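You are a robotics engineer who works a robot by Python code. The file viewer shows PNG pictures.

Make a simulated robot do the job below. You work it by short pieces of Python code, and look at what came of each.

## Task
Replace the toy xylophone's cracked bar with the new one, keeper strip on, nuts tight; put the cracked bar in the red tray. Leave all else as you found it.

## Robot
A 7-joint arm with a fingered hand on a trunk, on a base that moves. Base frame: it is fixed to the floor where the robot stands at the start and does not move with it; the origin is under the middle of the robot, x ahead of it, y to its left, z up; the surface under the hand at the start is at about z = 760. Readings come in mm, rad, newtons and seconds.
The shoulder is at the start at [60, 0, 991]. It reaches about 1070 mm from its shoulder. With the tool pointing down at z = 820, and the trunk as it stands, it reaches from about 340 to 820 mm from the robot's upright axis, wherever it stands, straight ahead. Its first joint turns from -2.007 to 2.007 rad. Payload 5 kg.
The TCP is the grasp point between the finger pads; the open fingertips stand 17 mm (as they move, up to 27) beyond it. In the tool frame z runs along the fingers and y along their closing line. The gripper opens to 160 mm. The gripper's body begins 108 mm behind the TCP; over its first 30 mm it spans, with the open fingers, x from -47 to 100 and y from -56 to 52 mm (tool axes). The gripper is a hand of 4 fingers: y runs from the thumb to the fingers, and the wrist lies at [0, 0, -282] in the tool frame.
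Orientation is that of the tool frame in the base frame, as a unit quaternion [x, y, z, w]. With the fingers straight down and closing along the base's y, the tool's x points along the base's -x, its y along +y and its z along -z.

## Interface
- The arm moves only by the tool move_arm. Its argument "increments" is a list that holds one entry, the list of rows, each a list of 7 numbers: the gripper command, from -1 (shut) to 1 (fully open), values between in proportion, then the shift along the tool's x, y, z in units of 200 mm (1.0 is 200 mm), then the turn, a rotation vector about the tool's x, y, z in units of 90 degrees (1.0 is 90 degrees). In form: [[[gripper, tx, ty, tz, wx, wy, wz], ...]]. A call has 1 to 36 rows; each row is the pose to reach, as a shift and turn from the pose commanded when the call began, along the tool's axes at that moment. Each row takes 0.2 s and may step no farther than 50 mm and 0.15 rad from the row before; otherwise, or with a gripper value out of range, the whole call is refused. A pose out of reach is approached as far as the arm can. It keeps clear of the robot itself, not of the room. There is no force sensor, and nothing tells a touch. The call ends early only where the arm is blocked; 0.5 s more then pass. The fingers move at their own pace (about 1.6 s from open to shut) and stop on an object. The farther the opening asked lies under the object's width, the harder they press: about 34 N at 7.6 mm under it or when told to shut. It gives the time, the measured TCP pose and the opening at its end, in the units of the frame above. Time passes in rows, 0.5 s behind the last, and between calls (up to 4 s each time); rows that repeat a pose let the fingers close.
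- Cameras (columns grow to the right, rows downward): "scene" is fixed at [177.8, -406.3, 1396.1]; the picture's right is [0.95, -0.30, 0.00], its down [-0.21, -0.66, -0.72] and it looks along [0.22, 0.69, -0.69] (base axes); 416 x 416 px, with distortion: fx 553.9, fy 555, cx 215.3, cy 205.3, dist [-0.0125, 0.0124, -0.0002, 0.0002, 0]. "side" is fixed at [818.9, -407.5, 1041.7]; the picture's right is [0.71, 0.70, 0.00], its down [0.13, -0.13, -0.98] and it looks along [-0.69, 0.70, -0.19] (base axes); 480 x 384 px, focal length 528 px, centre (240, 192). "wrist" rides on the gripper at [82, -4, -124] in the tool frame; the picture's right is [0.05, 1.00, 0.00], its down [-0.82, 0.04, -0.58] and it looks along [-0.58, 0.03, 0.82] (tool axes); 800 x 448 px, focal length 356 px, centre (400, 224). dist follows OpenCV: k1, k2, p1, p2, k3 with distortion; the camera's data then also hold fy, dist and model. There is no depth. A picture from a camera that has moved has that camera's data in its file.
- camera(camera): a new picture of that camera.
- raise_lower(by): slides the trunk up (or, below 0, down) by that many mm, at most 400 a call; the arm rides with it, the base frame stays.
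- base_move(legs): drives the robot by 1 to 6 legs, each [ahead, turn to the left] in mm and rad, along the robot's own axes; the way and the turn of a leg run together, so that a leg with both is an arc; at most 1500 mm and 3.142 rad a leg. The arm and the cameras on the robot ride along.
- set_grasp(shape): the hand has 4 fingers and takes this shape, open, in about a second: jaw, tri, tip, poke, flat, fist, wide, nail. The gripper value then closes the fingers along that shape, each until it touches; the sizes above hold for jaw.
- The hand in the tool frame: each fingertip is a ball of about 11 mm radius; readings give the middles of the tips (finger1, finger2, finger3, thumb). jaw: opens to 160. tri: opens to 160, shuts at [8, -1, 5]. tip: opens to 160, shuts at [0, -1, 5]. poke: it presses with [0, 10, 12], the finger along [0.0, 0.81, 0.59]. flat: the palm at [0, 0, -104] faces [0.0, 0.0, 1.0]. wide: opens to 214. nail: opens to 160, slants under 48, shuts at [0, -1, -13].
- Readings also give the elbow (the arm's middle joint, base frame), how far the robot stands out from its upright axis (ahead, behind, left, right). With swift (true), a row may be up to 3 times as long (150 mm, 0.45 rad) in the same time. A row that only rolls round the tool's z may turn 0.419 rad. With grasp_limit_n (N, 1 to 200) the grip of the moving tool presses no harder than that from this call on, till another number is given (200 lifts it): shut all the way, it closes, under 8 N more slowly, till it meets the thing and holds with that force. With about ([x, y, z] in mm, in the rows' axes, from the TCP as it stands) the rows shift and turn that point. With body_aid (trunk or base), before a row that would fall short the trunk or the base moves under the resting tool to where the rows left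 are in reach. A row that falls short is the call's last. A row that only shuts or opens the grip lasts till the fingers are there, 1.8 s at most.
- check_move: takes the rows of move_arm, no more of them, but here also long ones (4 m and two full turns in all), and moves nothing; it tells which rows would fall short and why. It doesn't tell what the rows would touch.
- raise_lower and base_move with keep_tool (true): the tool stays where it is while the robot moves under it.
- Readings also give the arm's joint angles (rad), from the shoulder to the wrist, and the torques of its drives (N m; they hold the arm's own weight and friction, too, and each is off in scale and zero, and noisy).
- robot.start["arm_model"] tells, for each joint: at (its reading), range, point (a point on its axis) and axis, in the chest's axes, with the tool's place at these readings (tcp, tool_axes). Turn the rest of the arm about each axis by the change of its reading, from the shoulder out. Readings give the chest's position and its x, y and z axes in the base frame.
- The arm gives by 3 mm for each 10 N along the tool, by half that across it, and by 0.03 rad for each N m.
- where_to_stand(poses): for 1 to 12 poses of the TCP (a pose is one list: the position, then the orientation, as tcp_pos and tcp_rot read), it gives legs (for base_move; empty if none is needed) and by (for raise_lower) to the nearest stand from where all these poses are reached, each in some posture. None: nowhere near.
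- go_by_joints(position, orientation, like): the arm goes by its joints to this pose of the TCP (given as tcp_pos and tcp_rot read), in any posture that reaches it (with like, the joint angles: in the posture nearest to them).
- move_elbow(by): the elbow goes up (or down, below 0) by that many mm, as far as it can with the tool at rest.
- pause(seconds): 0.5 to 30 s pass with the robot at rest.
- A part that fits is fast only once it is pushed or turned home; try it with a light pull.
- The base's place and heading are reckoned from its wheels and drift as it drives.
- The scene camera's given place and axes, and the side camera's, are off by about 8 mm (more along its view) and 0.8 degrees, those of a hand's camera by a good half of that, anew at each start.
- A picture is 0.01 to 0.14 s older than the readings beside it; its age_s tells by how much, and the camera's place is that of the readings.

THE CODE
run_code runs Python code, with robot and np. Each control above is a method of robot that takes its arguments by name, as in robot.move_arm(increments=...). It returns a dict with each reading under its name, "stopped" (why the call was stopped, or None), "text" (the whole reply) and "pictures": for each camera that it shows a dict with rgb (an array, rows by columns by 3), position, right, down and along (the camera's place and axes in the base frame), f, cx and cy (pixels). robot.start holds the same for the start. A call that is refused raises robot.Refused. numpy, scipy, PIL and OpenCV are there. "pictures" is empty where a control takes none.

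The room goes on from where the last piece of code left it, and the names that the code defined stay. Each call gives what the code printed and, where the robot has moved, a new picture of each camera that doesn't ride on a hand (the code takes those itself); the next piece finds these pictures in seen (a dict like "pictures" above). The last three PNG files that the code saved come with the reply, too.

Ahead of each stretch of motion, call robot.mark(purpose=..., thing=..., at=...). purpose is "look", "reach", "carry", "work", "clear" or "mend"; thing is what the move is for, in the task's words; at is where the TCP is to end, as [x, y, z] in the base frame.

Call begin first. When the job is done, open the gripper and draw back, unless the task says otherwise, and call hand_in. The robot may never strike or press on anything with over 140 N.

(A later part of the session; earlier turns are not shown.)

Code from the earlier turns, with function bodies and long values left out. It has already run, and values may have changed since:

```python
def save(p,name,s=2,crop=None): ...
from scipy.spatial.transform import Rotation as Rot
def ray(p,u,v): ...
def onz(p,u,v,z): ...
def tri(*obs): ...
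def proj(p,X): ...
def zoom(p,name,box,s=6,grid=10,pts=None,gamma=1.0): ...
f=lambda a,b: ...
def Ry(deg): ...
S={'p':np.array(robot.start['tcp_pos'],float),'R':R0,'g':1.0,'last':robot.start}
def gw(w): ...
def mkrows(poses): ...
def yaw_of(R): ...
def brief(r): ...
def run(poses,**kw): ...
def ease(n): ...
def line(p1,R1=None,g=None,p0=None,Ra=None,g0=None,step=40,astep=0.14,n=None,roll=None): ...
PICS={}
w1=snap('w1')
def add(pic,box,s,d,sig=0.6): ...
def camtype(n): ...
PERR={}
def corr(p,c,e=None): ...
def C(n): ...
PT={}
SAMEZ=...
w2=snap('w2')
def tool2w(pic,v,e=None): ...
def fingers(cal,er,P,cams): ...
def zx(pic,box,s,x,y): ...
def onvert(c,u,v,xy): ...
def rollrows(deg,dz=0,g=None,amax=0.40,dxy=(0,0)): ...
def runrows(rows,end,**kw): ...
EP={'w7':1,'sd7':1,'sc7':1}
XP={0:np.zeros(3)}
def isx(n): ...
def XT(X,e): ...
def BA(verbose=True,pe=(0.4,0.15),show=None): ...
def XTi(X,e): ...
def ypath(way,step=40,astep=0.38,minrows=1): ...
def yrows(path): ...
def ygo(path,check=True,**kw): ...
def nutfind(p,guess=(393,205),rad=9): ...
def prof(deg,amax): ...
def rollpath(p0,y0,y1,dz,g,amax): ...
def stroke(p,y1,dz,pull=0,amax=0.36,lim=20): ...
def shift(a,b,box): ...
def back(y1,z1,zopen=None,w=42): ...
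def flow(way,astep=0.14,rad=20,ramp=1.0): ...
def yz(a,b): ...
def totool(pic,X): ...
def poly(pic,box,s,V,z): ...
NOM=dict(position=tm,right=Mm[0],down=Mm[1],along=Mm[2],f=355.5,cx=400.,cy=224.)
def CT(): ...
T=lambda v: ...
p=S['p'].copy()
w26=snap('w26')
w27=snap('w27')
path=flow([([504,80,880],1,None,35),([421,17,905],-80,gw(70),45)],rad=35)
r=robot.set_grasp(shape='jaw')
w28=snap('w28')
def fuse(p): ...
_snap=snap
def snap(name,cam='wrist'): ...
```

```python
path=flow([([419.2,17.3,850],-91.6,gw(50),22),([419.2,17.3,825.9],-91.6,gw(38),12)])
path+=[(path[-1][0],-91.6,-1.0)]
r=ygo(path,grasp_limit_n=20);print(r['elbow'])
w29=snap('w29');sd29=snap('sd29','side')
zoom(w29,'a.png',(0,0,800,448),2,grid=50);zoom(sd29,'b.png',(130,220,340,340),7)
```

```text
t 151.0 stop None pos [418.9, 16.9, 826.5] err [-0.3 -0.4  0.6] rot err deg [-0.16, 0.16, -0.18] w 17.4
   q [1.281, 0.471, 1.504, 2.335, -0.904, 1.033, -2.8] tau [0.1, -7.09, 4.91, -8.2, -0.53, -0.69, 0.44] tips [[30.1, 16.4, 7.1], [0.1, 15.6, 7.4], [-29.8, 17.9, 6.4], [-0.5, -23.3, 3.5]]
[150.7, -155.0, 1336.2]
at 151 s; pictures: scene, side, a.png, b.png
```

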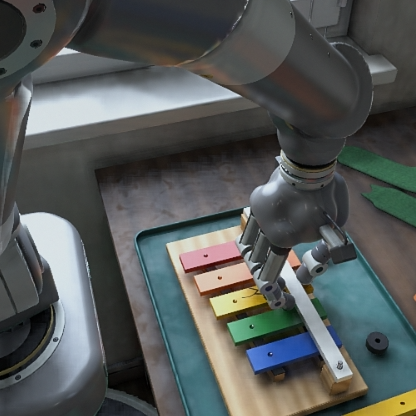

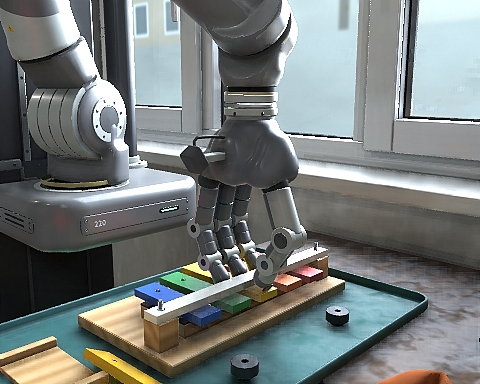

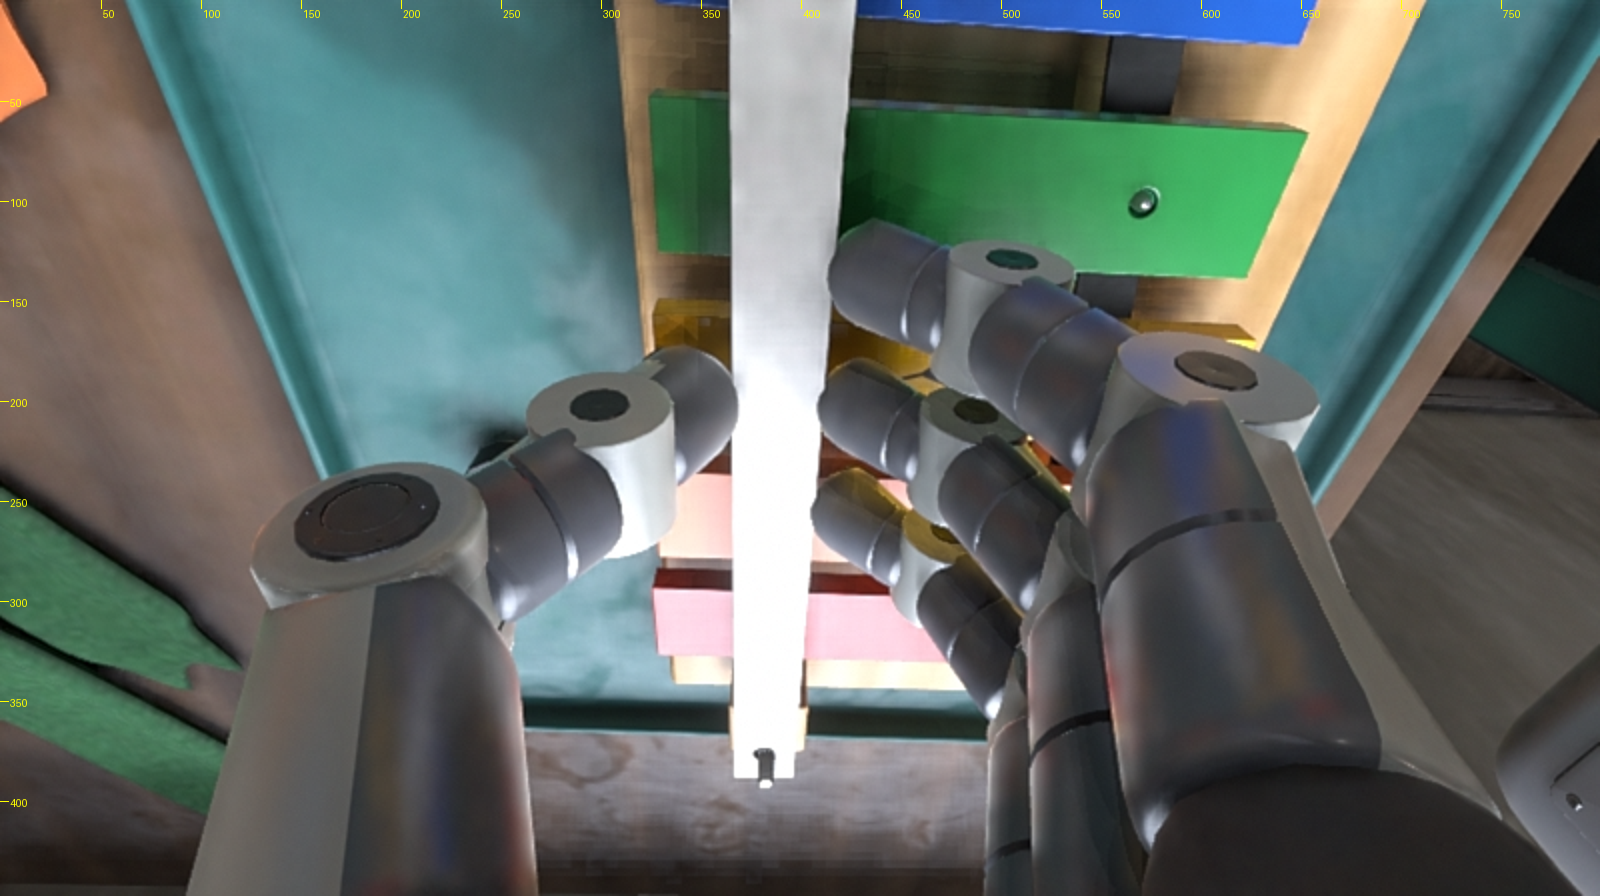

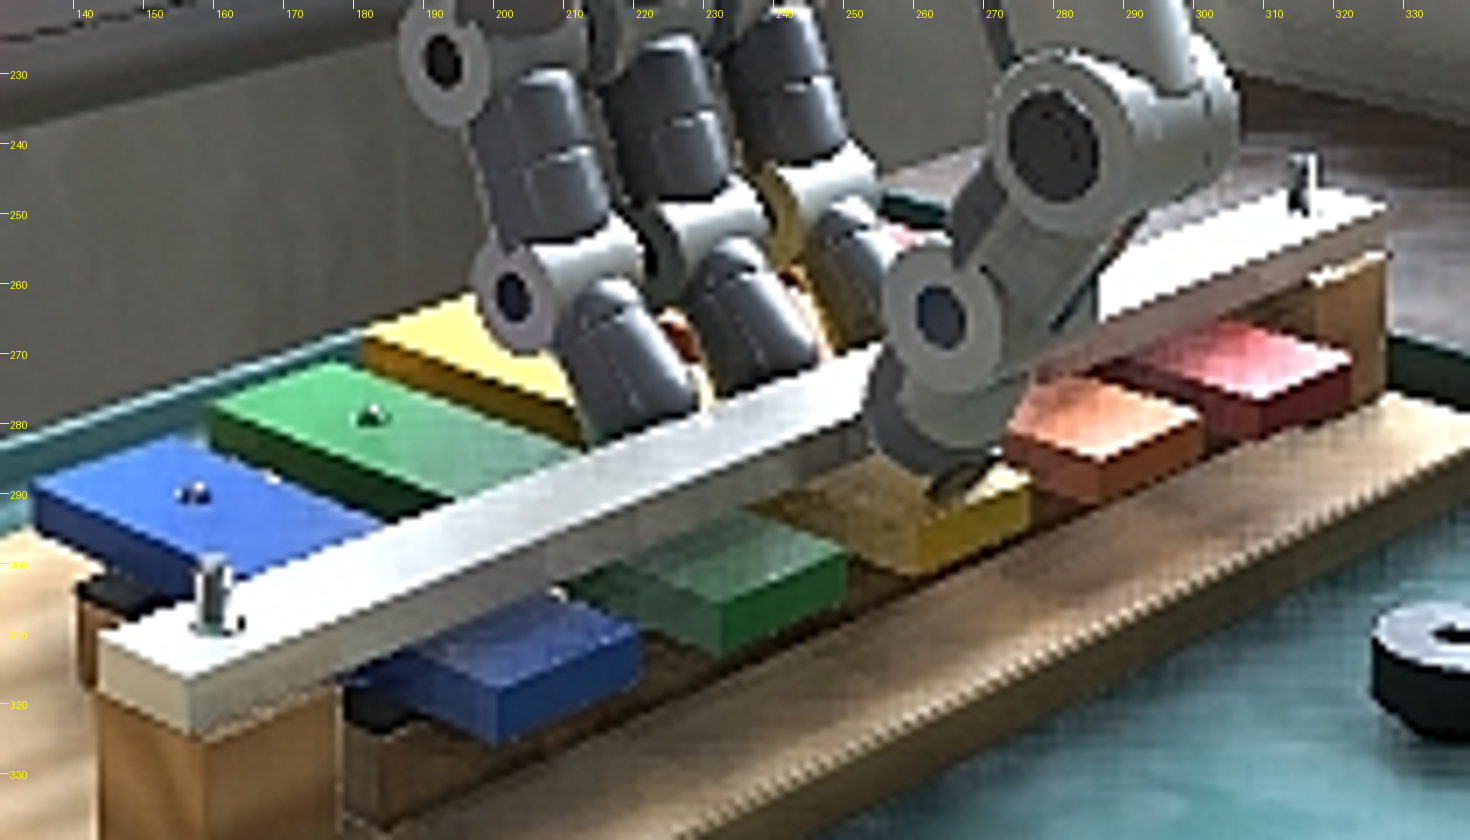

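```python
robot.mark(purpose='carry',thing='keeper strip',at=[376,-227,792])
r=ygo(ypath([(S['p']+[0,0,26],None,None,7)]))
w30=snap('w30');sd30=snap('sd30','side')
zoom(w30,'a.png',(0,0,800,448),2,grid=50);zoom(sd30,'b.png',(130,205,340,340),7)
```

```text
t 152.9 stop None pos [418.4, 16.7, 852.3] err [-0.8 -0.6  0.4] rot err deg [-0.16, -0.0, -0.18] w 16.5
   q [1.375, 0.501, 1.632, 2.311, -0.93, 1.134, -2.827] tau [-0.02, -7.25, 5.5, -7.36, 0.04, 0.16, 0.49] tips [[30.5, 15.1, 6.0], [-0.3, 14.6, 5.3], [-29.7, 15.5, 6.1], [-0.4, -22.6, 4.0]]
at 153 s; pictures: scene, side, a.png, b.png
```

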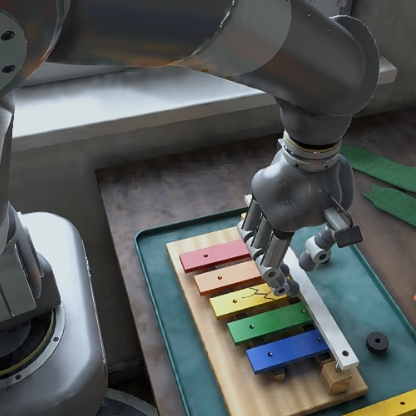

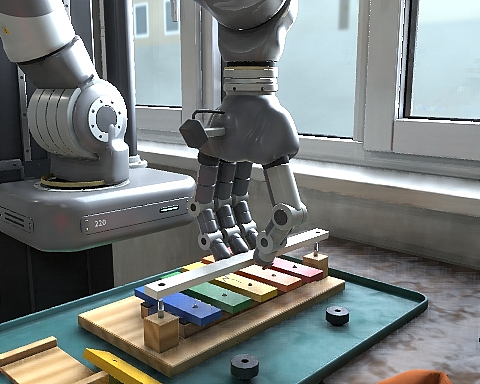

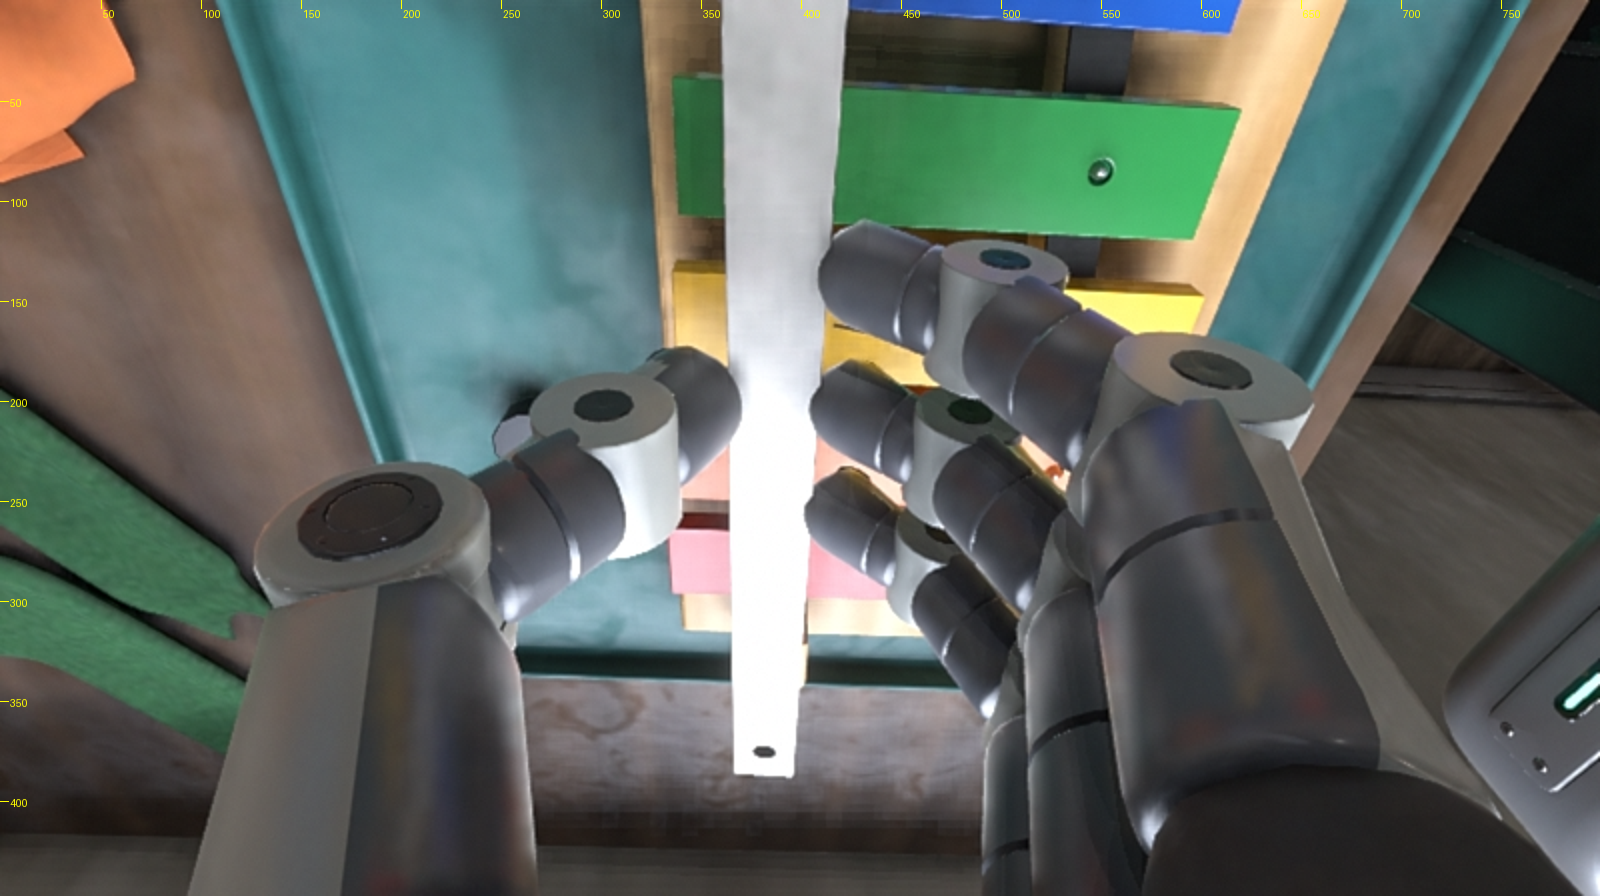

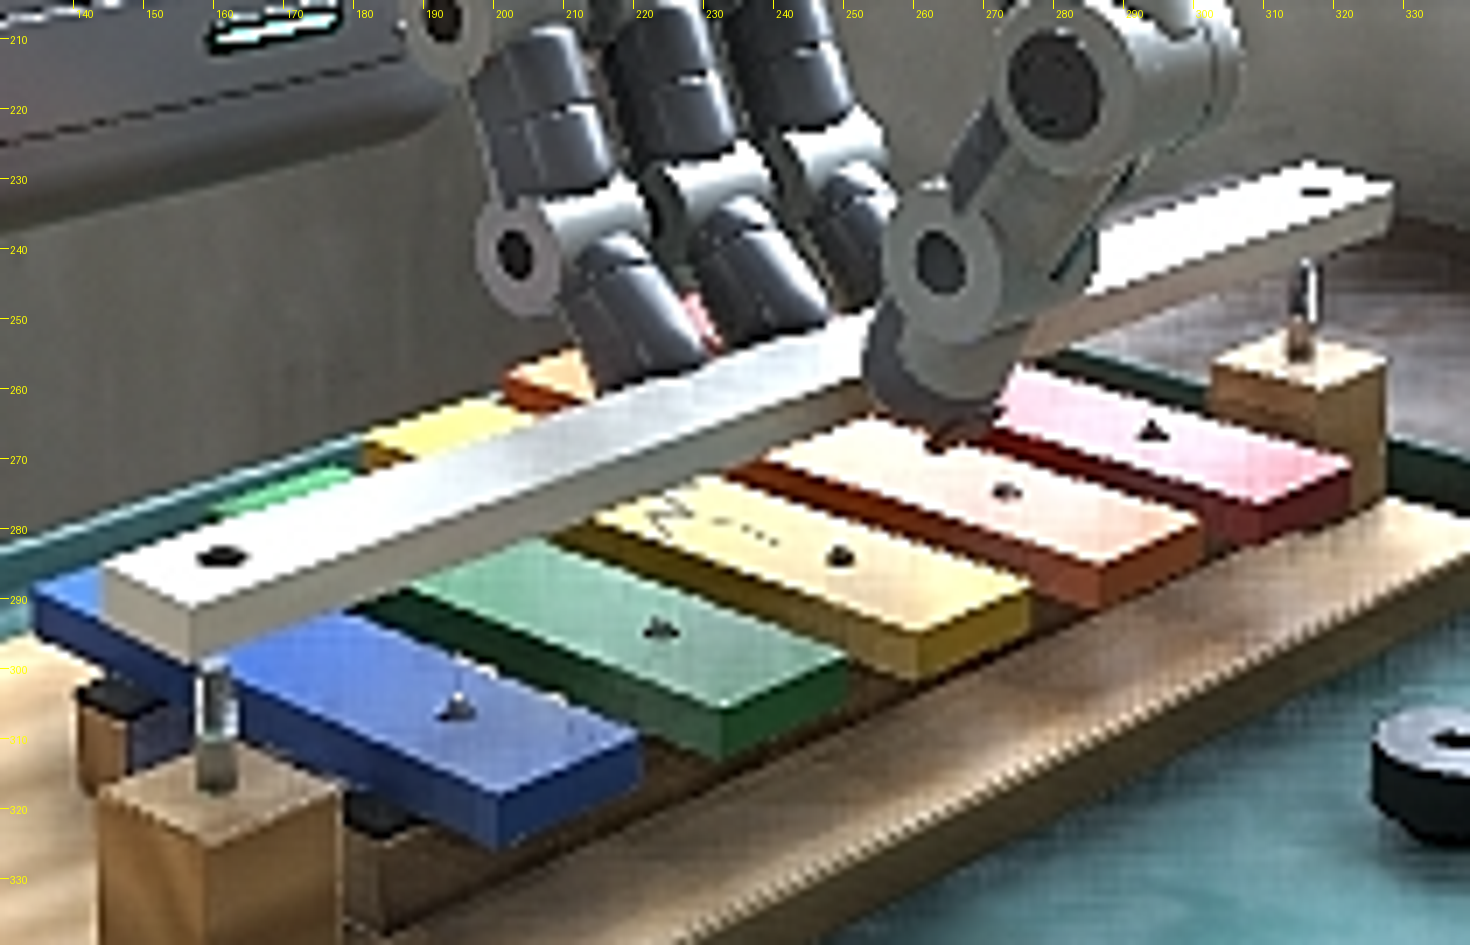

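```python
p=S['p'].copy()
path=flow([(p+[0,0,32],None,None,25),([376.3,-224,880],-1.5,None,40),([376.3,-224,812],-1.5,None,25)],rad=25)
print(len(path));r=ygo(path);print(r['elbow'])
w31=snap('w31');sd31=snap('sd31','side')
zoom(w31,'a.png',(0,0,800,448),2,grid=50);zoom(sd31,'b.png',(0,250,200,384),7)
```

```text
16
t 156.4 stop None pos [375.9, -222.7, 809.4] err [-0.4  1.3 -2.6] rot err deg [-0.11, -0.0, -0.22] w 16.3
   q [1.813, 0.593, 1.405, 2.274, -1.054, 1.077, -1.806] tau [0.04, -10.63, 6.65, -5.85, -0.07, 0.1, 0.54] tips [[30.5, 15.1, 6.0], [-0.3, 14.6, 5.3], [-29.7, 15.5, 6.1], [-0.4, -22.6, 4.0]]
[43.8, -225.4, 1307.5]
at 156 s; pictures: scene, side, a.png, b.png
```

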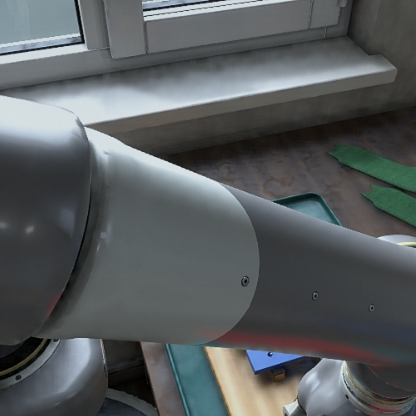

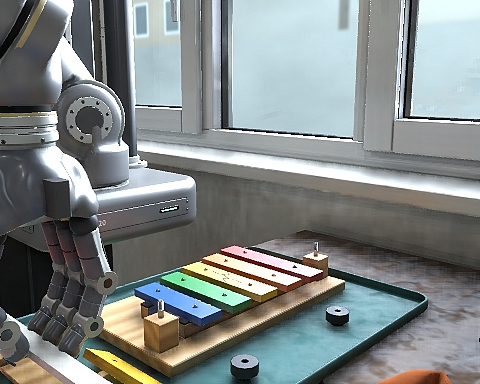

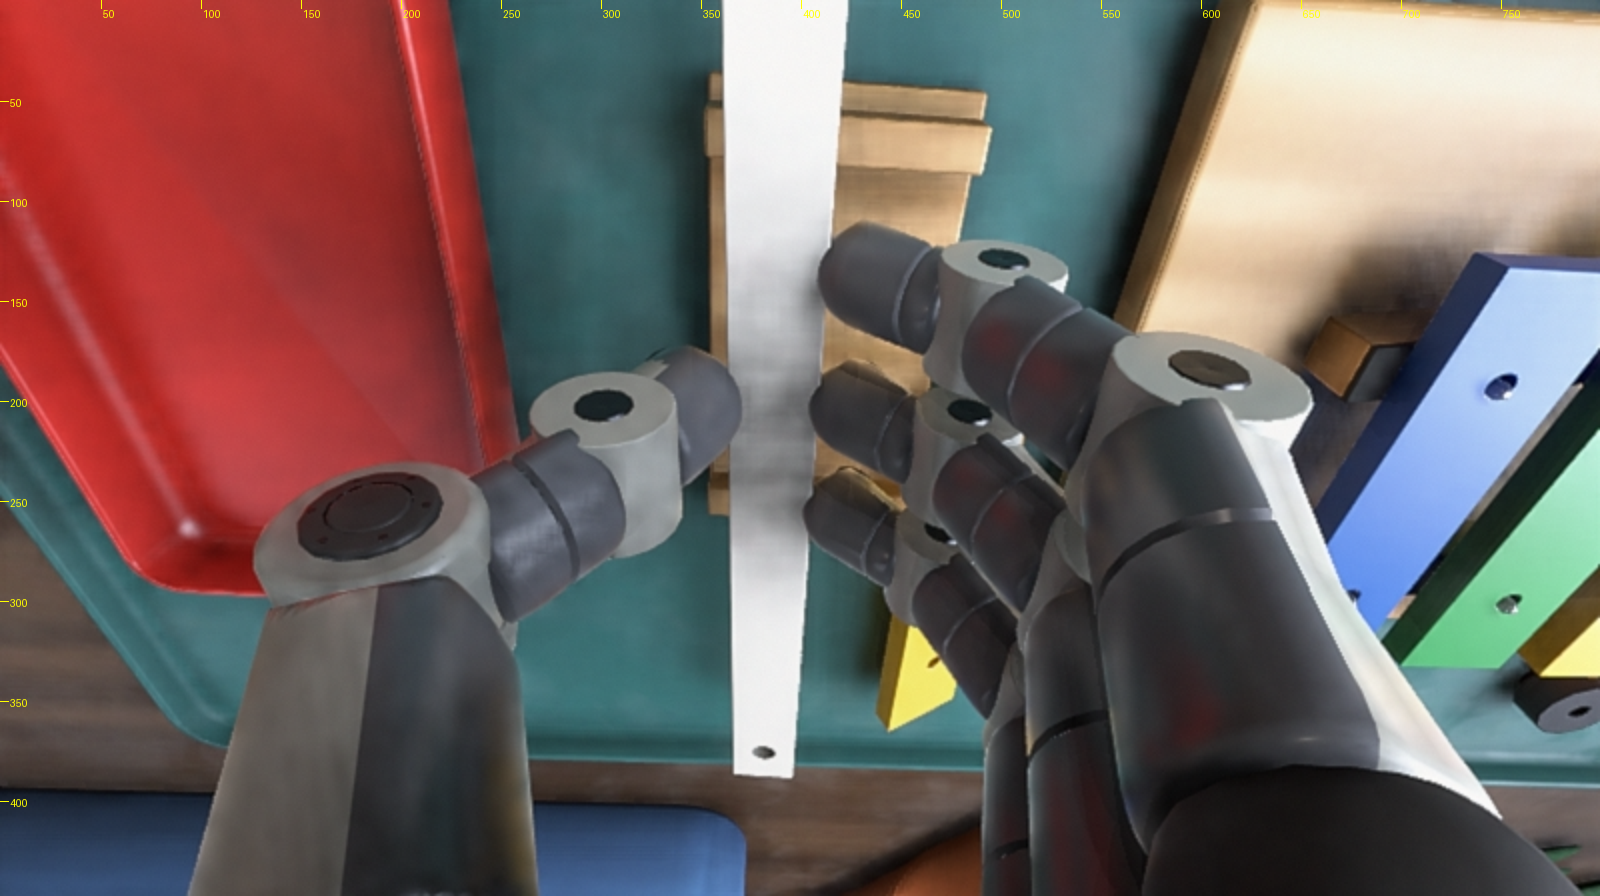

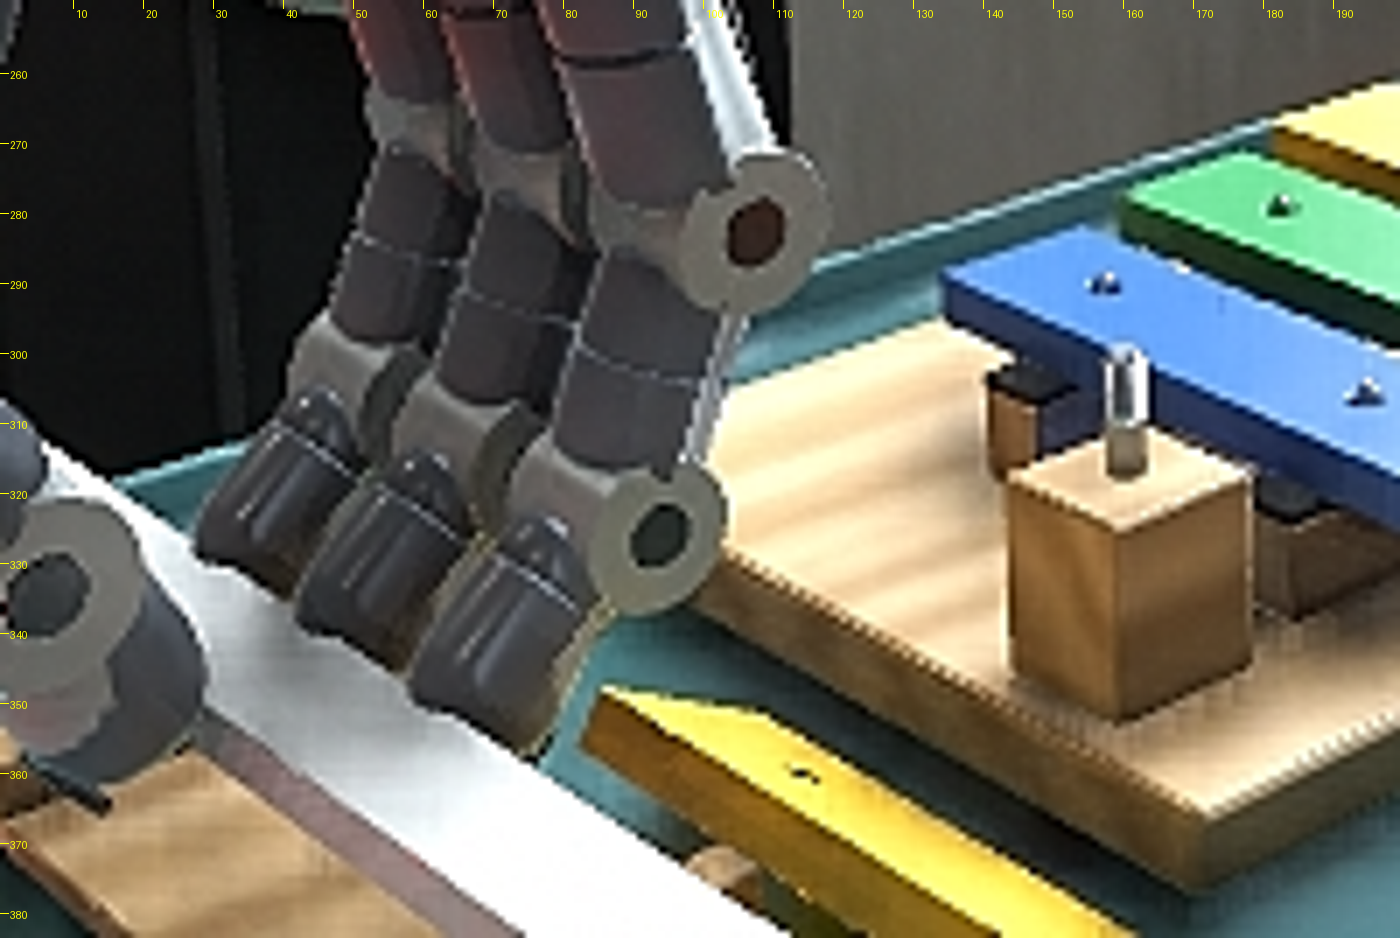

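```python
r=ygo(flow([([376.3,-224,793.0],None,None,7)]))
w32=snap('w32');sd32=snap('sd32','side')
robot.mark(purpose='clear',thing='keeper strip',at=[376,-224,880])
r=ygo([(S['p'].copy(),S['yaw'],gw(34))])
w33=snap('w33');sd33=snap('sd33','side')
zoom(w33,'a.png',(0,0,800,448),2,grid=50);zoom(sd33,'b.png',(0,250,200,384),7)
print(shift(w32,w33,(360,365,405,395)))
```

```text
t 157.6 stop None pos [376.4, -224.3, 792.5] err [ 0.1 -0.3 -0.5] rot err deg [0.0, -0.11, -0.22] w 16.4
   q [1.766, 0.613, 1.344, 2.285, -1.086, 1.033, -1.763] tau [1.16, -10.97, 5.87, -5.17, -0.21, 0.11, 0.46] tips [[30.5, 15.1, 6.0], [-0.3, 14.6, 5.3], [-29.7, 15.5, 6.1], [0.6, -22.7, 3.6]]
t 158.9 stop None pos [375.9, -224.2, 790.9] err [-0.4 -0.2 -2.1] rot err deg [-0.11, -0.0, -0.22] w 33.4
   q [1.765, 0.614, 1.34, 2.285, -1.087, 1.031, -1.761] tau [0.52, -11.47, 6.98, -5.58, 0.07, 0.19, 0.51] tips [[29.8, 27.3, 5.8], [0.5, 27.0, 6.7], [-29.6, 28.4, 5.9], [0.0, -30.3, 3.2]]
([0.5, 1.5], 0.99)
at 159 s; pictures: scene, side, a.png, b.png
```

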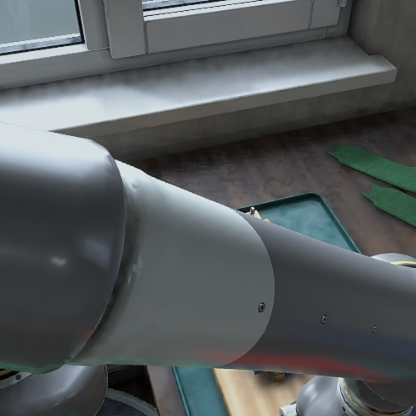

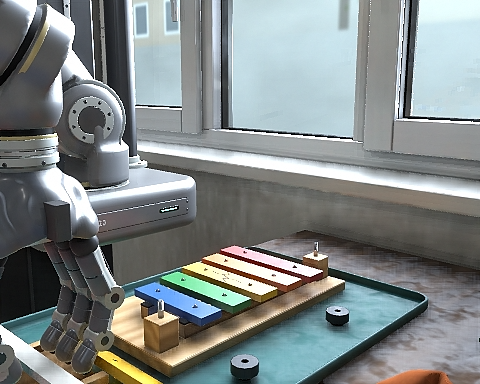

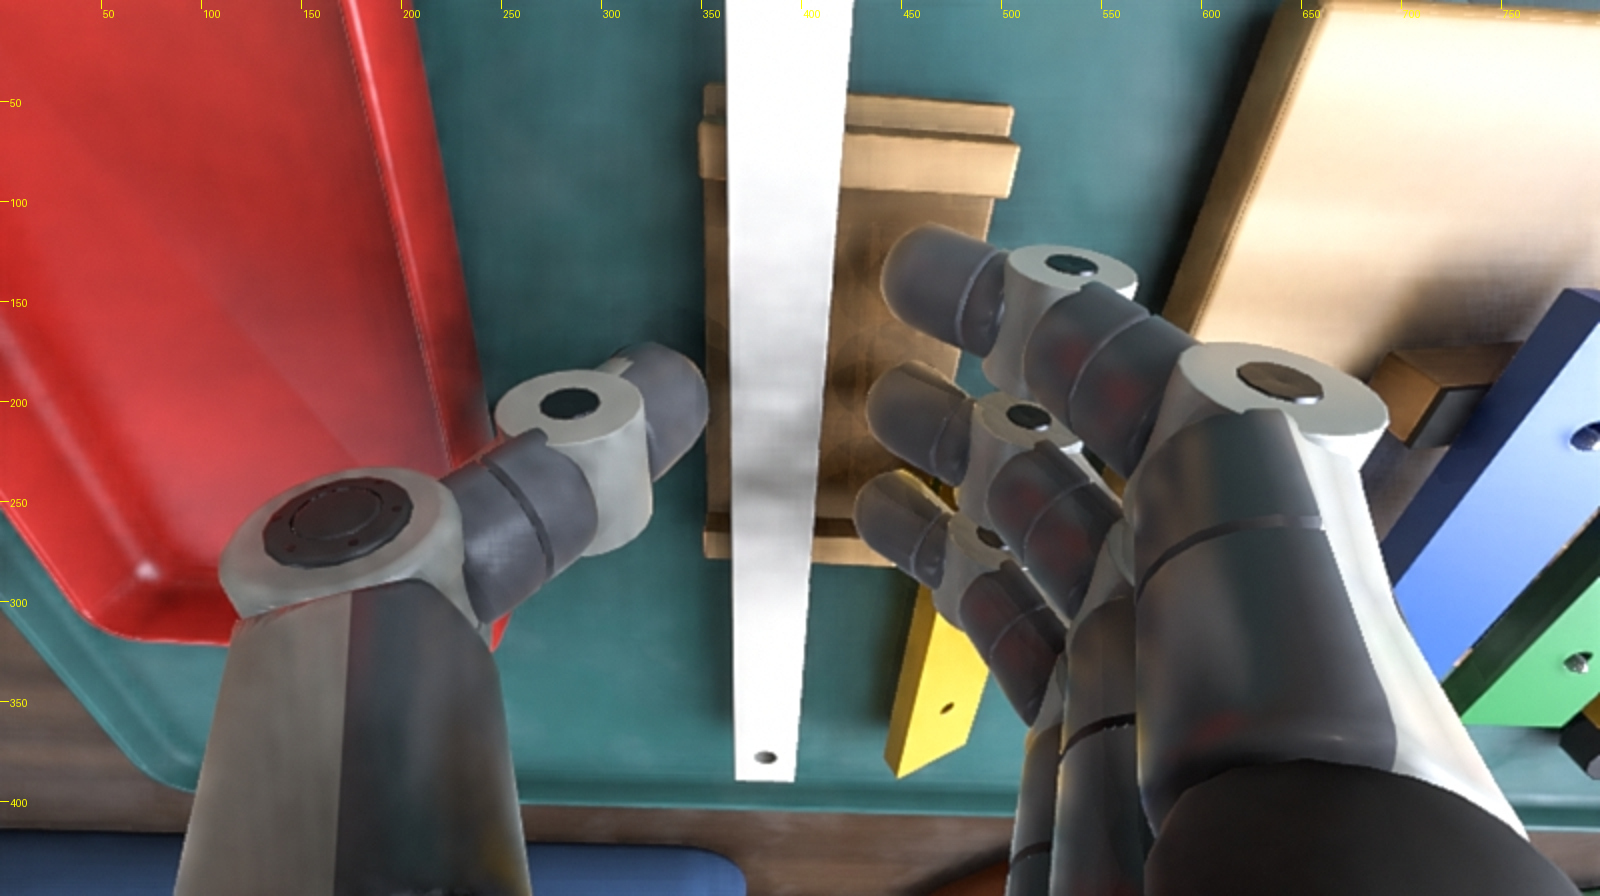

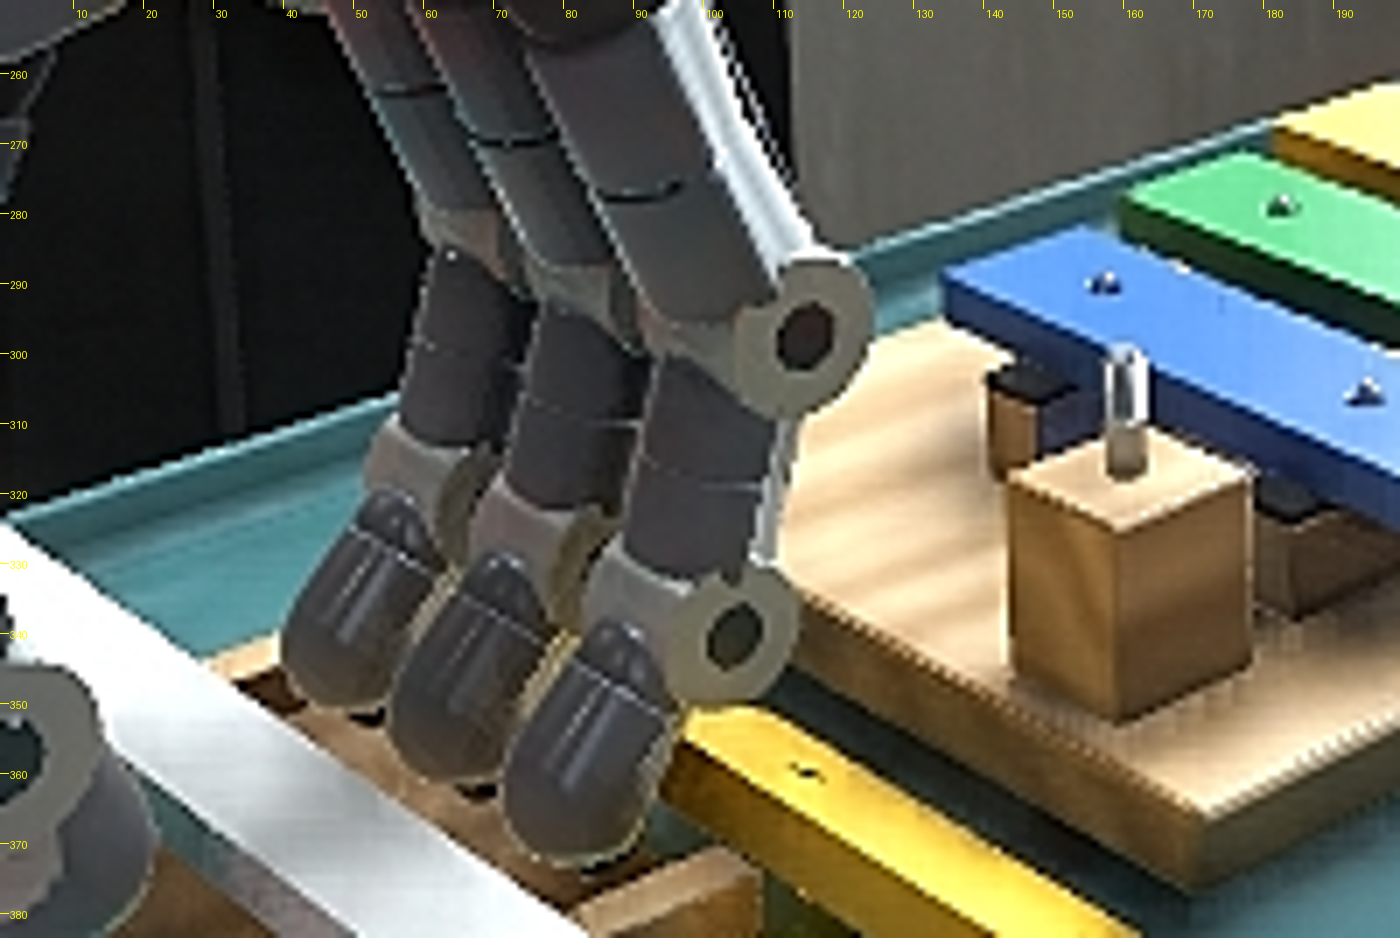

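```python
zoom(w1,'a.png',(235,270,410,360),8,gamma=0.8);zoom(w2,'b.png',(590,30,800,300),4.5,gamma=0.8);zoom(w31,'c.png',(0,0,280,320),3.6,gamma=0.8)
```

```text
at 159 s; pictures: a.png, b.png, c.png
```

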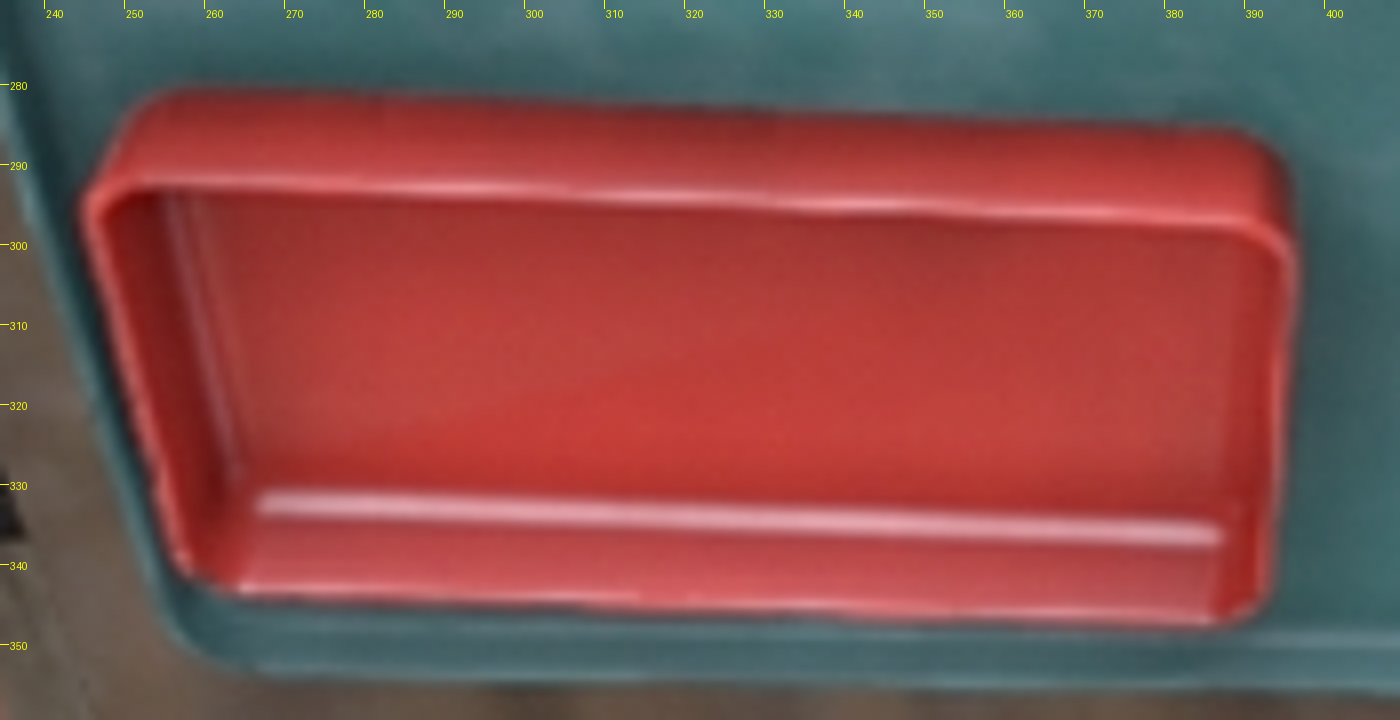

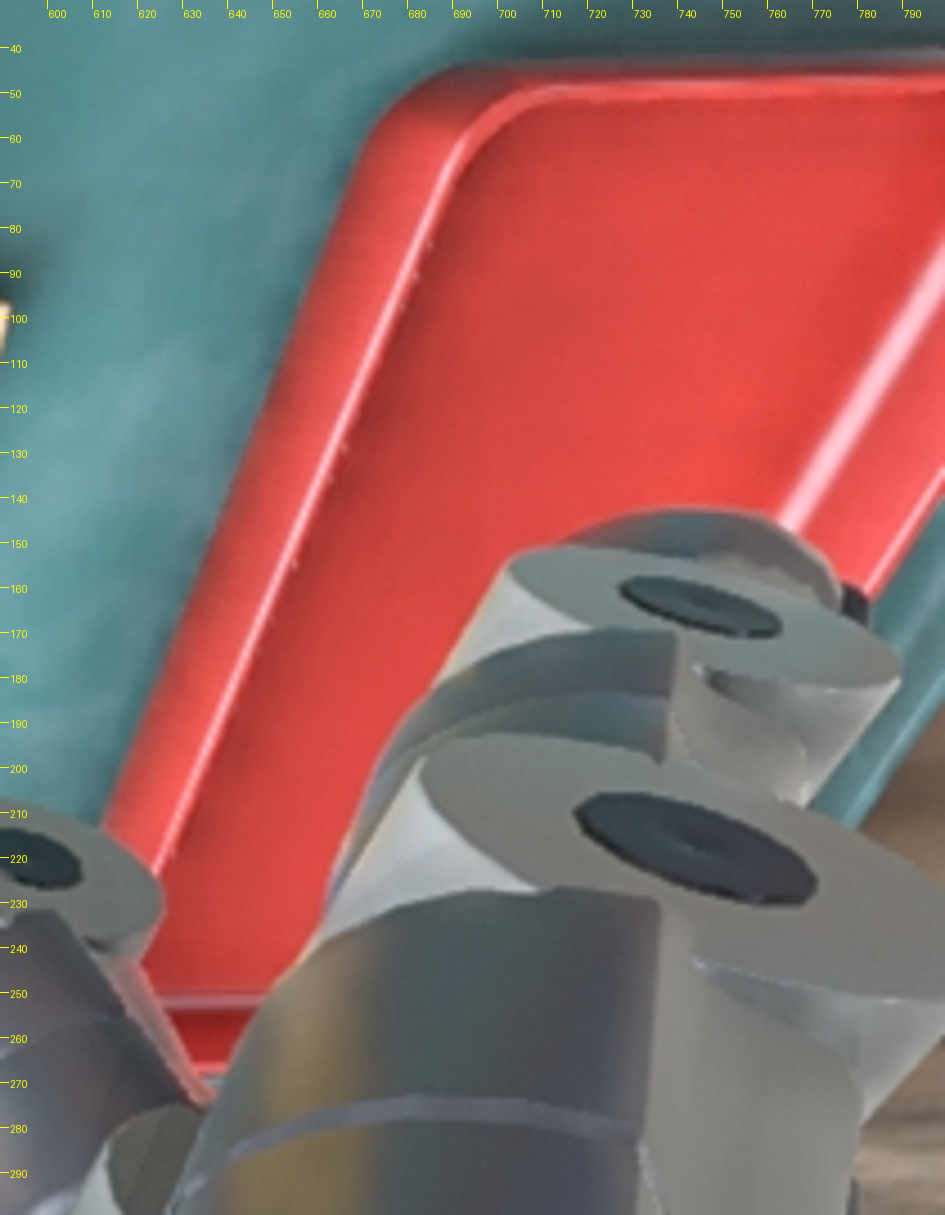

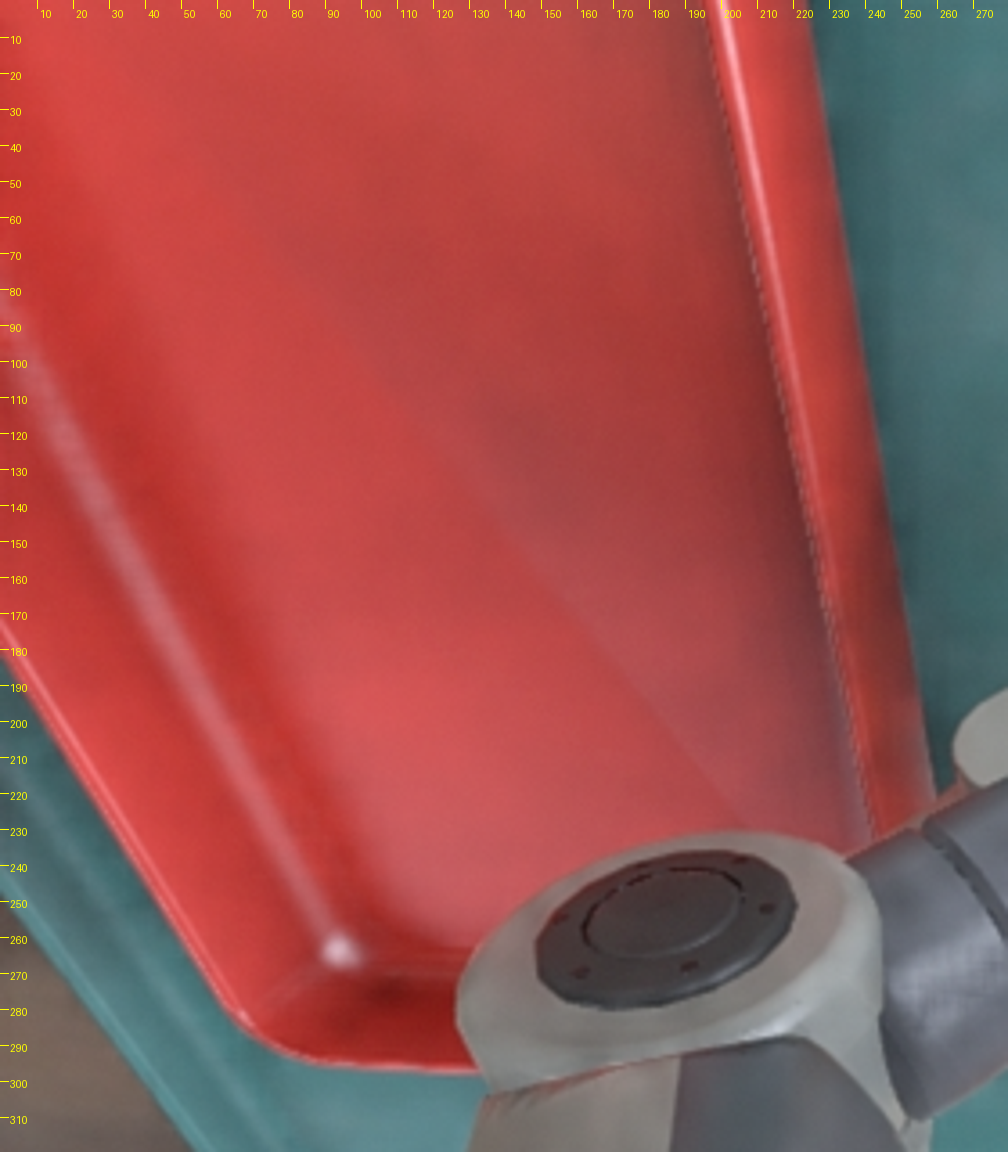

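```python
for z in (780,784,788,792):
    print(z)
    print(' w1 near rim',[onz(*zx('w1',(235,270),8,*v),z)[:2] for v in [(200,183),(1180,215)]],'far',[onz(*zx('w1',(235,270),8,*v),z)[:2] for v in [(280,590),(1180,618)]],'L',[onz(*zx('w1',(235,270),8,*v),z)[:2] for v in [(97,240),(175,540)]],'R',[onz(*zx('w1',(235,270),8,*v),z)[:2] for v in [(1292,290),(1266,570)]])
    print(' w2 near rim',[onz(*zx('w2',(590,30),4.5,*v),z)[:2] for v in [(160,860),(440,190)]],'R',[onz(*zx('w2',(590,30),4.5,*v),z)[:2] for v in [(600,88),(900,82)]],'L',onz(*zx('w2',(590,30),4.5,200,1066),z)[:2])
    print(' w31 near rim',[onz(*zx('w31',(0,0),3.6,*v),z)[:2] for v in [(722,10),(878,790)]],'far',[onz(*zx('w31',(0,0),3.6,*v),z)[:2] for v in [(5,630),(215,980)]],'R',onz(*zx('w31',(0,0),3.6,430,1068),z)[:2])
```

```text
780
 w1 near rim [array([ 281.5, -305.2]), array([ 444.7, -305.5])] far [array([ 277.8, -414.4]), array([ 447.5, -415.8])] L [array([ 261.8, -319.8]), array([ 260.7, -400.2])] R [array([ 464.5, -323.1]), array([ 463.3, -400.4])]
 w2 near rim [array([ 317.6, -302.4]), array([ 447.7, -303.9])] R [array([ 461.8, -322.2]), array([ 461., -368.])] L [ 259.5 -330.4]
 w31 near rim [array([ 309. , -300.5]), array([ 407.2, -301.2])] far [array([ 389.5, -413.5]), array([ 453.8, -415.3])] R [ 472.5 -388.2]
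784
 w1 near rim [array([ 283.5, -301. ]), array([ 444.7, -301.2])] far [array([ 279.8, -408.8]), array([ 447.5, -410.2])] L [array([ 264. , -315.4]), array([ 262.9, -394.8])] R [array([ 464.2, -318.6]), array([ 463.1, -395. ])]
 w2 near rim [array([ 320.5, -299.4]), array([ 448.7, -300.9])] R [array([ 462.6, -318.9]), array([ 461.8, -364.1])] L [ 263.2 -327. ]
 w31 near rim [array([ 308.6, -298.6]), array([ 404.3, -299.3])] far [array([ 387.1, -408.8]), array([ 449.7, -410.5])] R [ 467.9 -384.1]
788
 w1 near rim [array([ 285.5, -296.7]), array([ 444.7, -296.9])] far [array([ 281.8, -403.2]), array([ 447.5, -404.6])] L [array([ 266.2, -310.9]), array([ 265.2, -389.4])] R [array([ 464. , -314.2]), array([ 462.9, -389.6])]
 w2 near rim [array([ 323.4, -296.3]), array([ 449.7, -297.8])] R [array([ 463.4, -315.6]), array([ 462.6, -360.1])] L [ 267.  -323.6]
 w31 near rim [array([ 308.2, -296.8]), array([ 401.4, -297.5])] far [array([ 384.6, -404. ]), array([ 445.6, -405.8])] R [ 463.4 -380. ]
792
 w1 near rim [array([ 287.4, -292.4]), array([ 444.7, -292.7])] far [array([ 283.8, -397.7]), array([ 447.5, -399. ])] L [array([ 268.4, -306.5]), array([ 267.4, -384. ])] R [array([ 463.8, -309.7]), array([ 462.7, -384.2])]
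 w2 near rim [array([ 326.3, -293.3]), array([ 450.7, -294.8])] R [array([ 464.1, -312.3]), array([ 463.4, -356.1])] L [ 270.8 -320.1]
 w31 near rim [array([ 307.8, -294.9]), array([ 398.5, -295.6])] far [array([ 382.2, -399.3]), array([ 441.5, -401. ])] R [ 458.8 -375.9]
at 159 s; pictures: none, as the robot has not moved
```

```python
YC=XT(np.mean([PT[k] for k in ('Ymm','Ymp','Ypm','Ypp')],0),4);print(YC)
robot.mark(purpose='reach',thing='cracked bar',at=[YC[0],YC[1],808.5])
p=S['p'].copy()
path=flow([(p+[0,0,35],None,None,18),(p+[0,0,100],None,gw(70),40),([YC[0],YC[1],890],80,1.0,45),([YC[0],YC[1],862],88.3,1.0,30)],rad=30)
print(len(path));r=ygo(path);print(r['elbow'])
r=robot.set_grasp(shape='tip'); S['last']=r; S['g']=1.0; brief(r)
w34=snap('w34');sd34=snap('sd34','side');snap('sc34','scene')
zoom(w34,'a.png',(0,0,800,448),2,grid=50,pts=[proj(C('w34'),XT(v,4) if isx(k) else v) for k,v in PT.items()])
```

```text
[380.4  16.7 806.2]
16
t 163.1 stop None pos [379.2, 17.1, 860.0] err [-1.2  0.4 -2. ] rot err deg [0.16, -0.16, 0.08] w 159.6
   q [1.651, 0.405, 1.874, 2.405, -0.784, 1.089, 0.236] tau [0.41, -2.15, 4.2, -7.88, -0.02, 0.01, 0.47] tips [[30.5, 90.8, 5.4], [-1.1, 90.8, 6.5], [-30.1, 91.0, 6.9], [-0.4, -91.6, 4.3]]
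[84.5, -147.0, 1349.5]
t 163.9 stop None pos [379.4, 17.1, 859.9] err [-1.   0.4 -2.1] rot err deg [0.16, -0.16, -0.24] w 159.6
   q [1.653, 0.407, 1.876, 2.405, -0.785, 1.087, 0.234] tau [0.43, -2.53, 4.24, -7.69, -0.05, 0.01, 0.5] tips [[30.2, 121.6, -12.9], [-1.1, 90.8, 6.5], [-30.1, 120.9, -12.1], [-0.1, -93.0, 4.1]]
at 164 s; pictures: scene, side, a.png
```

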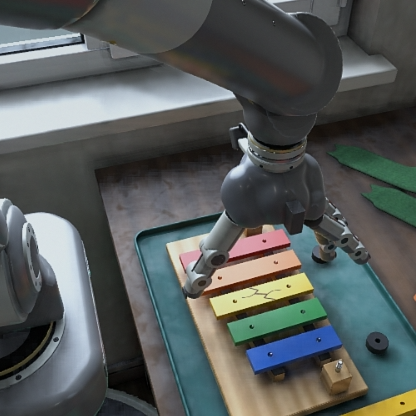

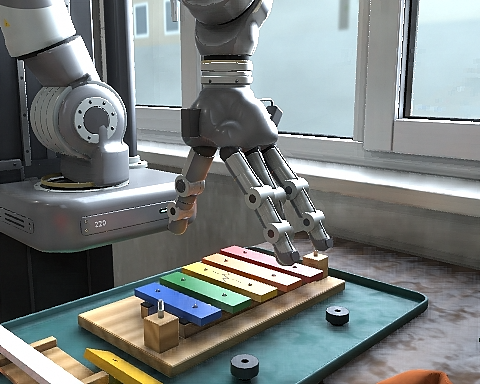

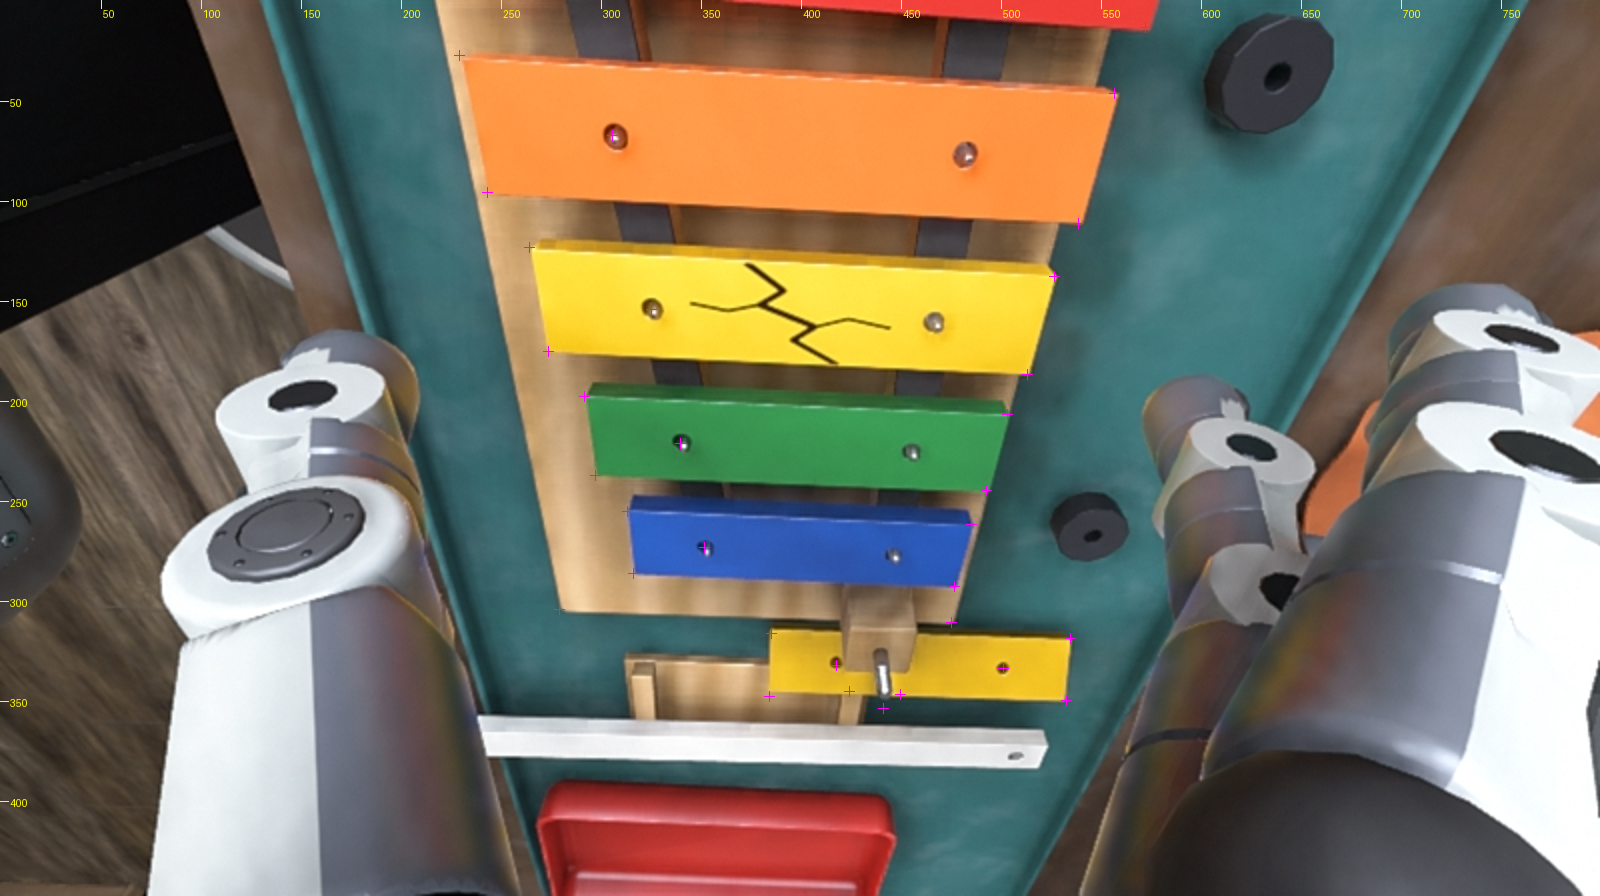

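```python
zoom(w34,'a.png',(255,110,400,300),7);zoom(w34,'b.png',(420,110,565,300),7);zoom(w34,'c.png',(370,295,550,390),8)
```

```text
at 164 s; pictures: a.png, b.png, c.png
```

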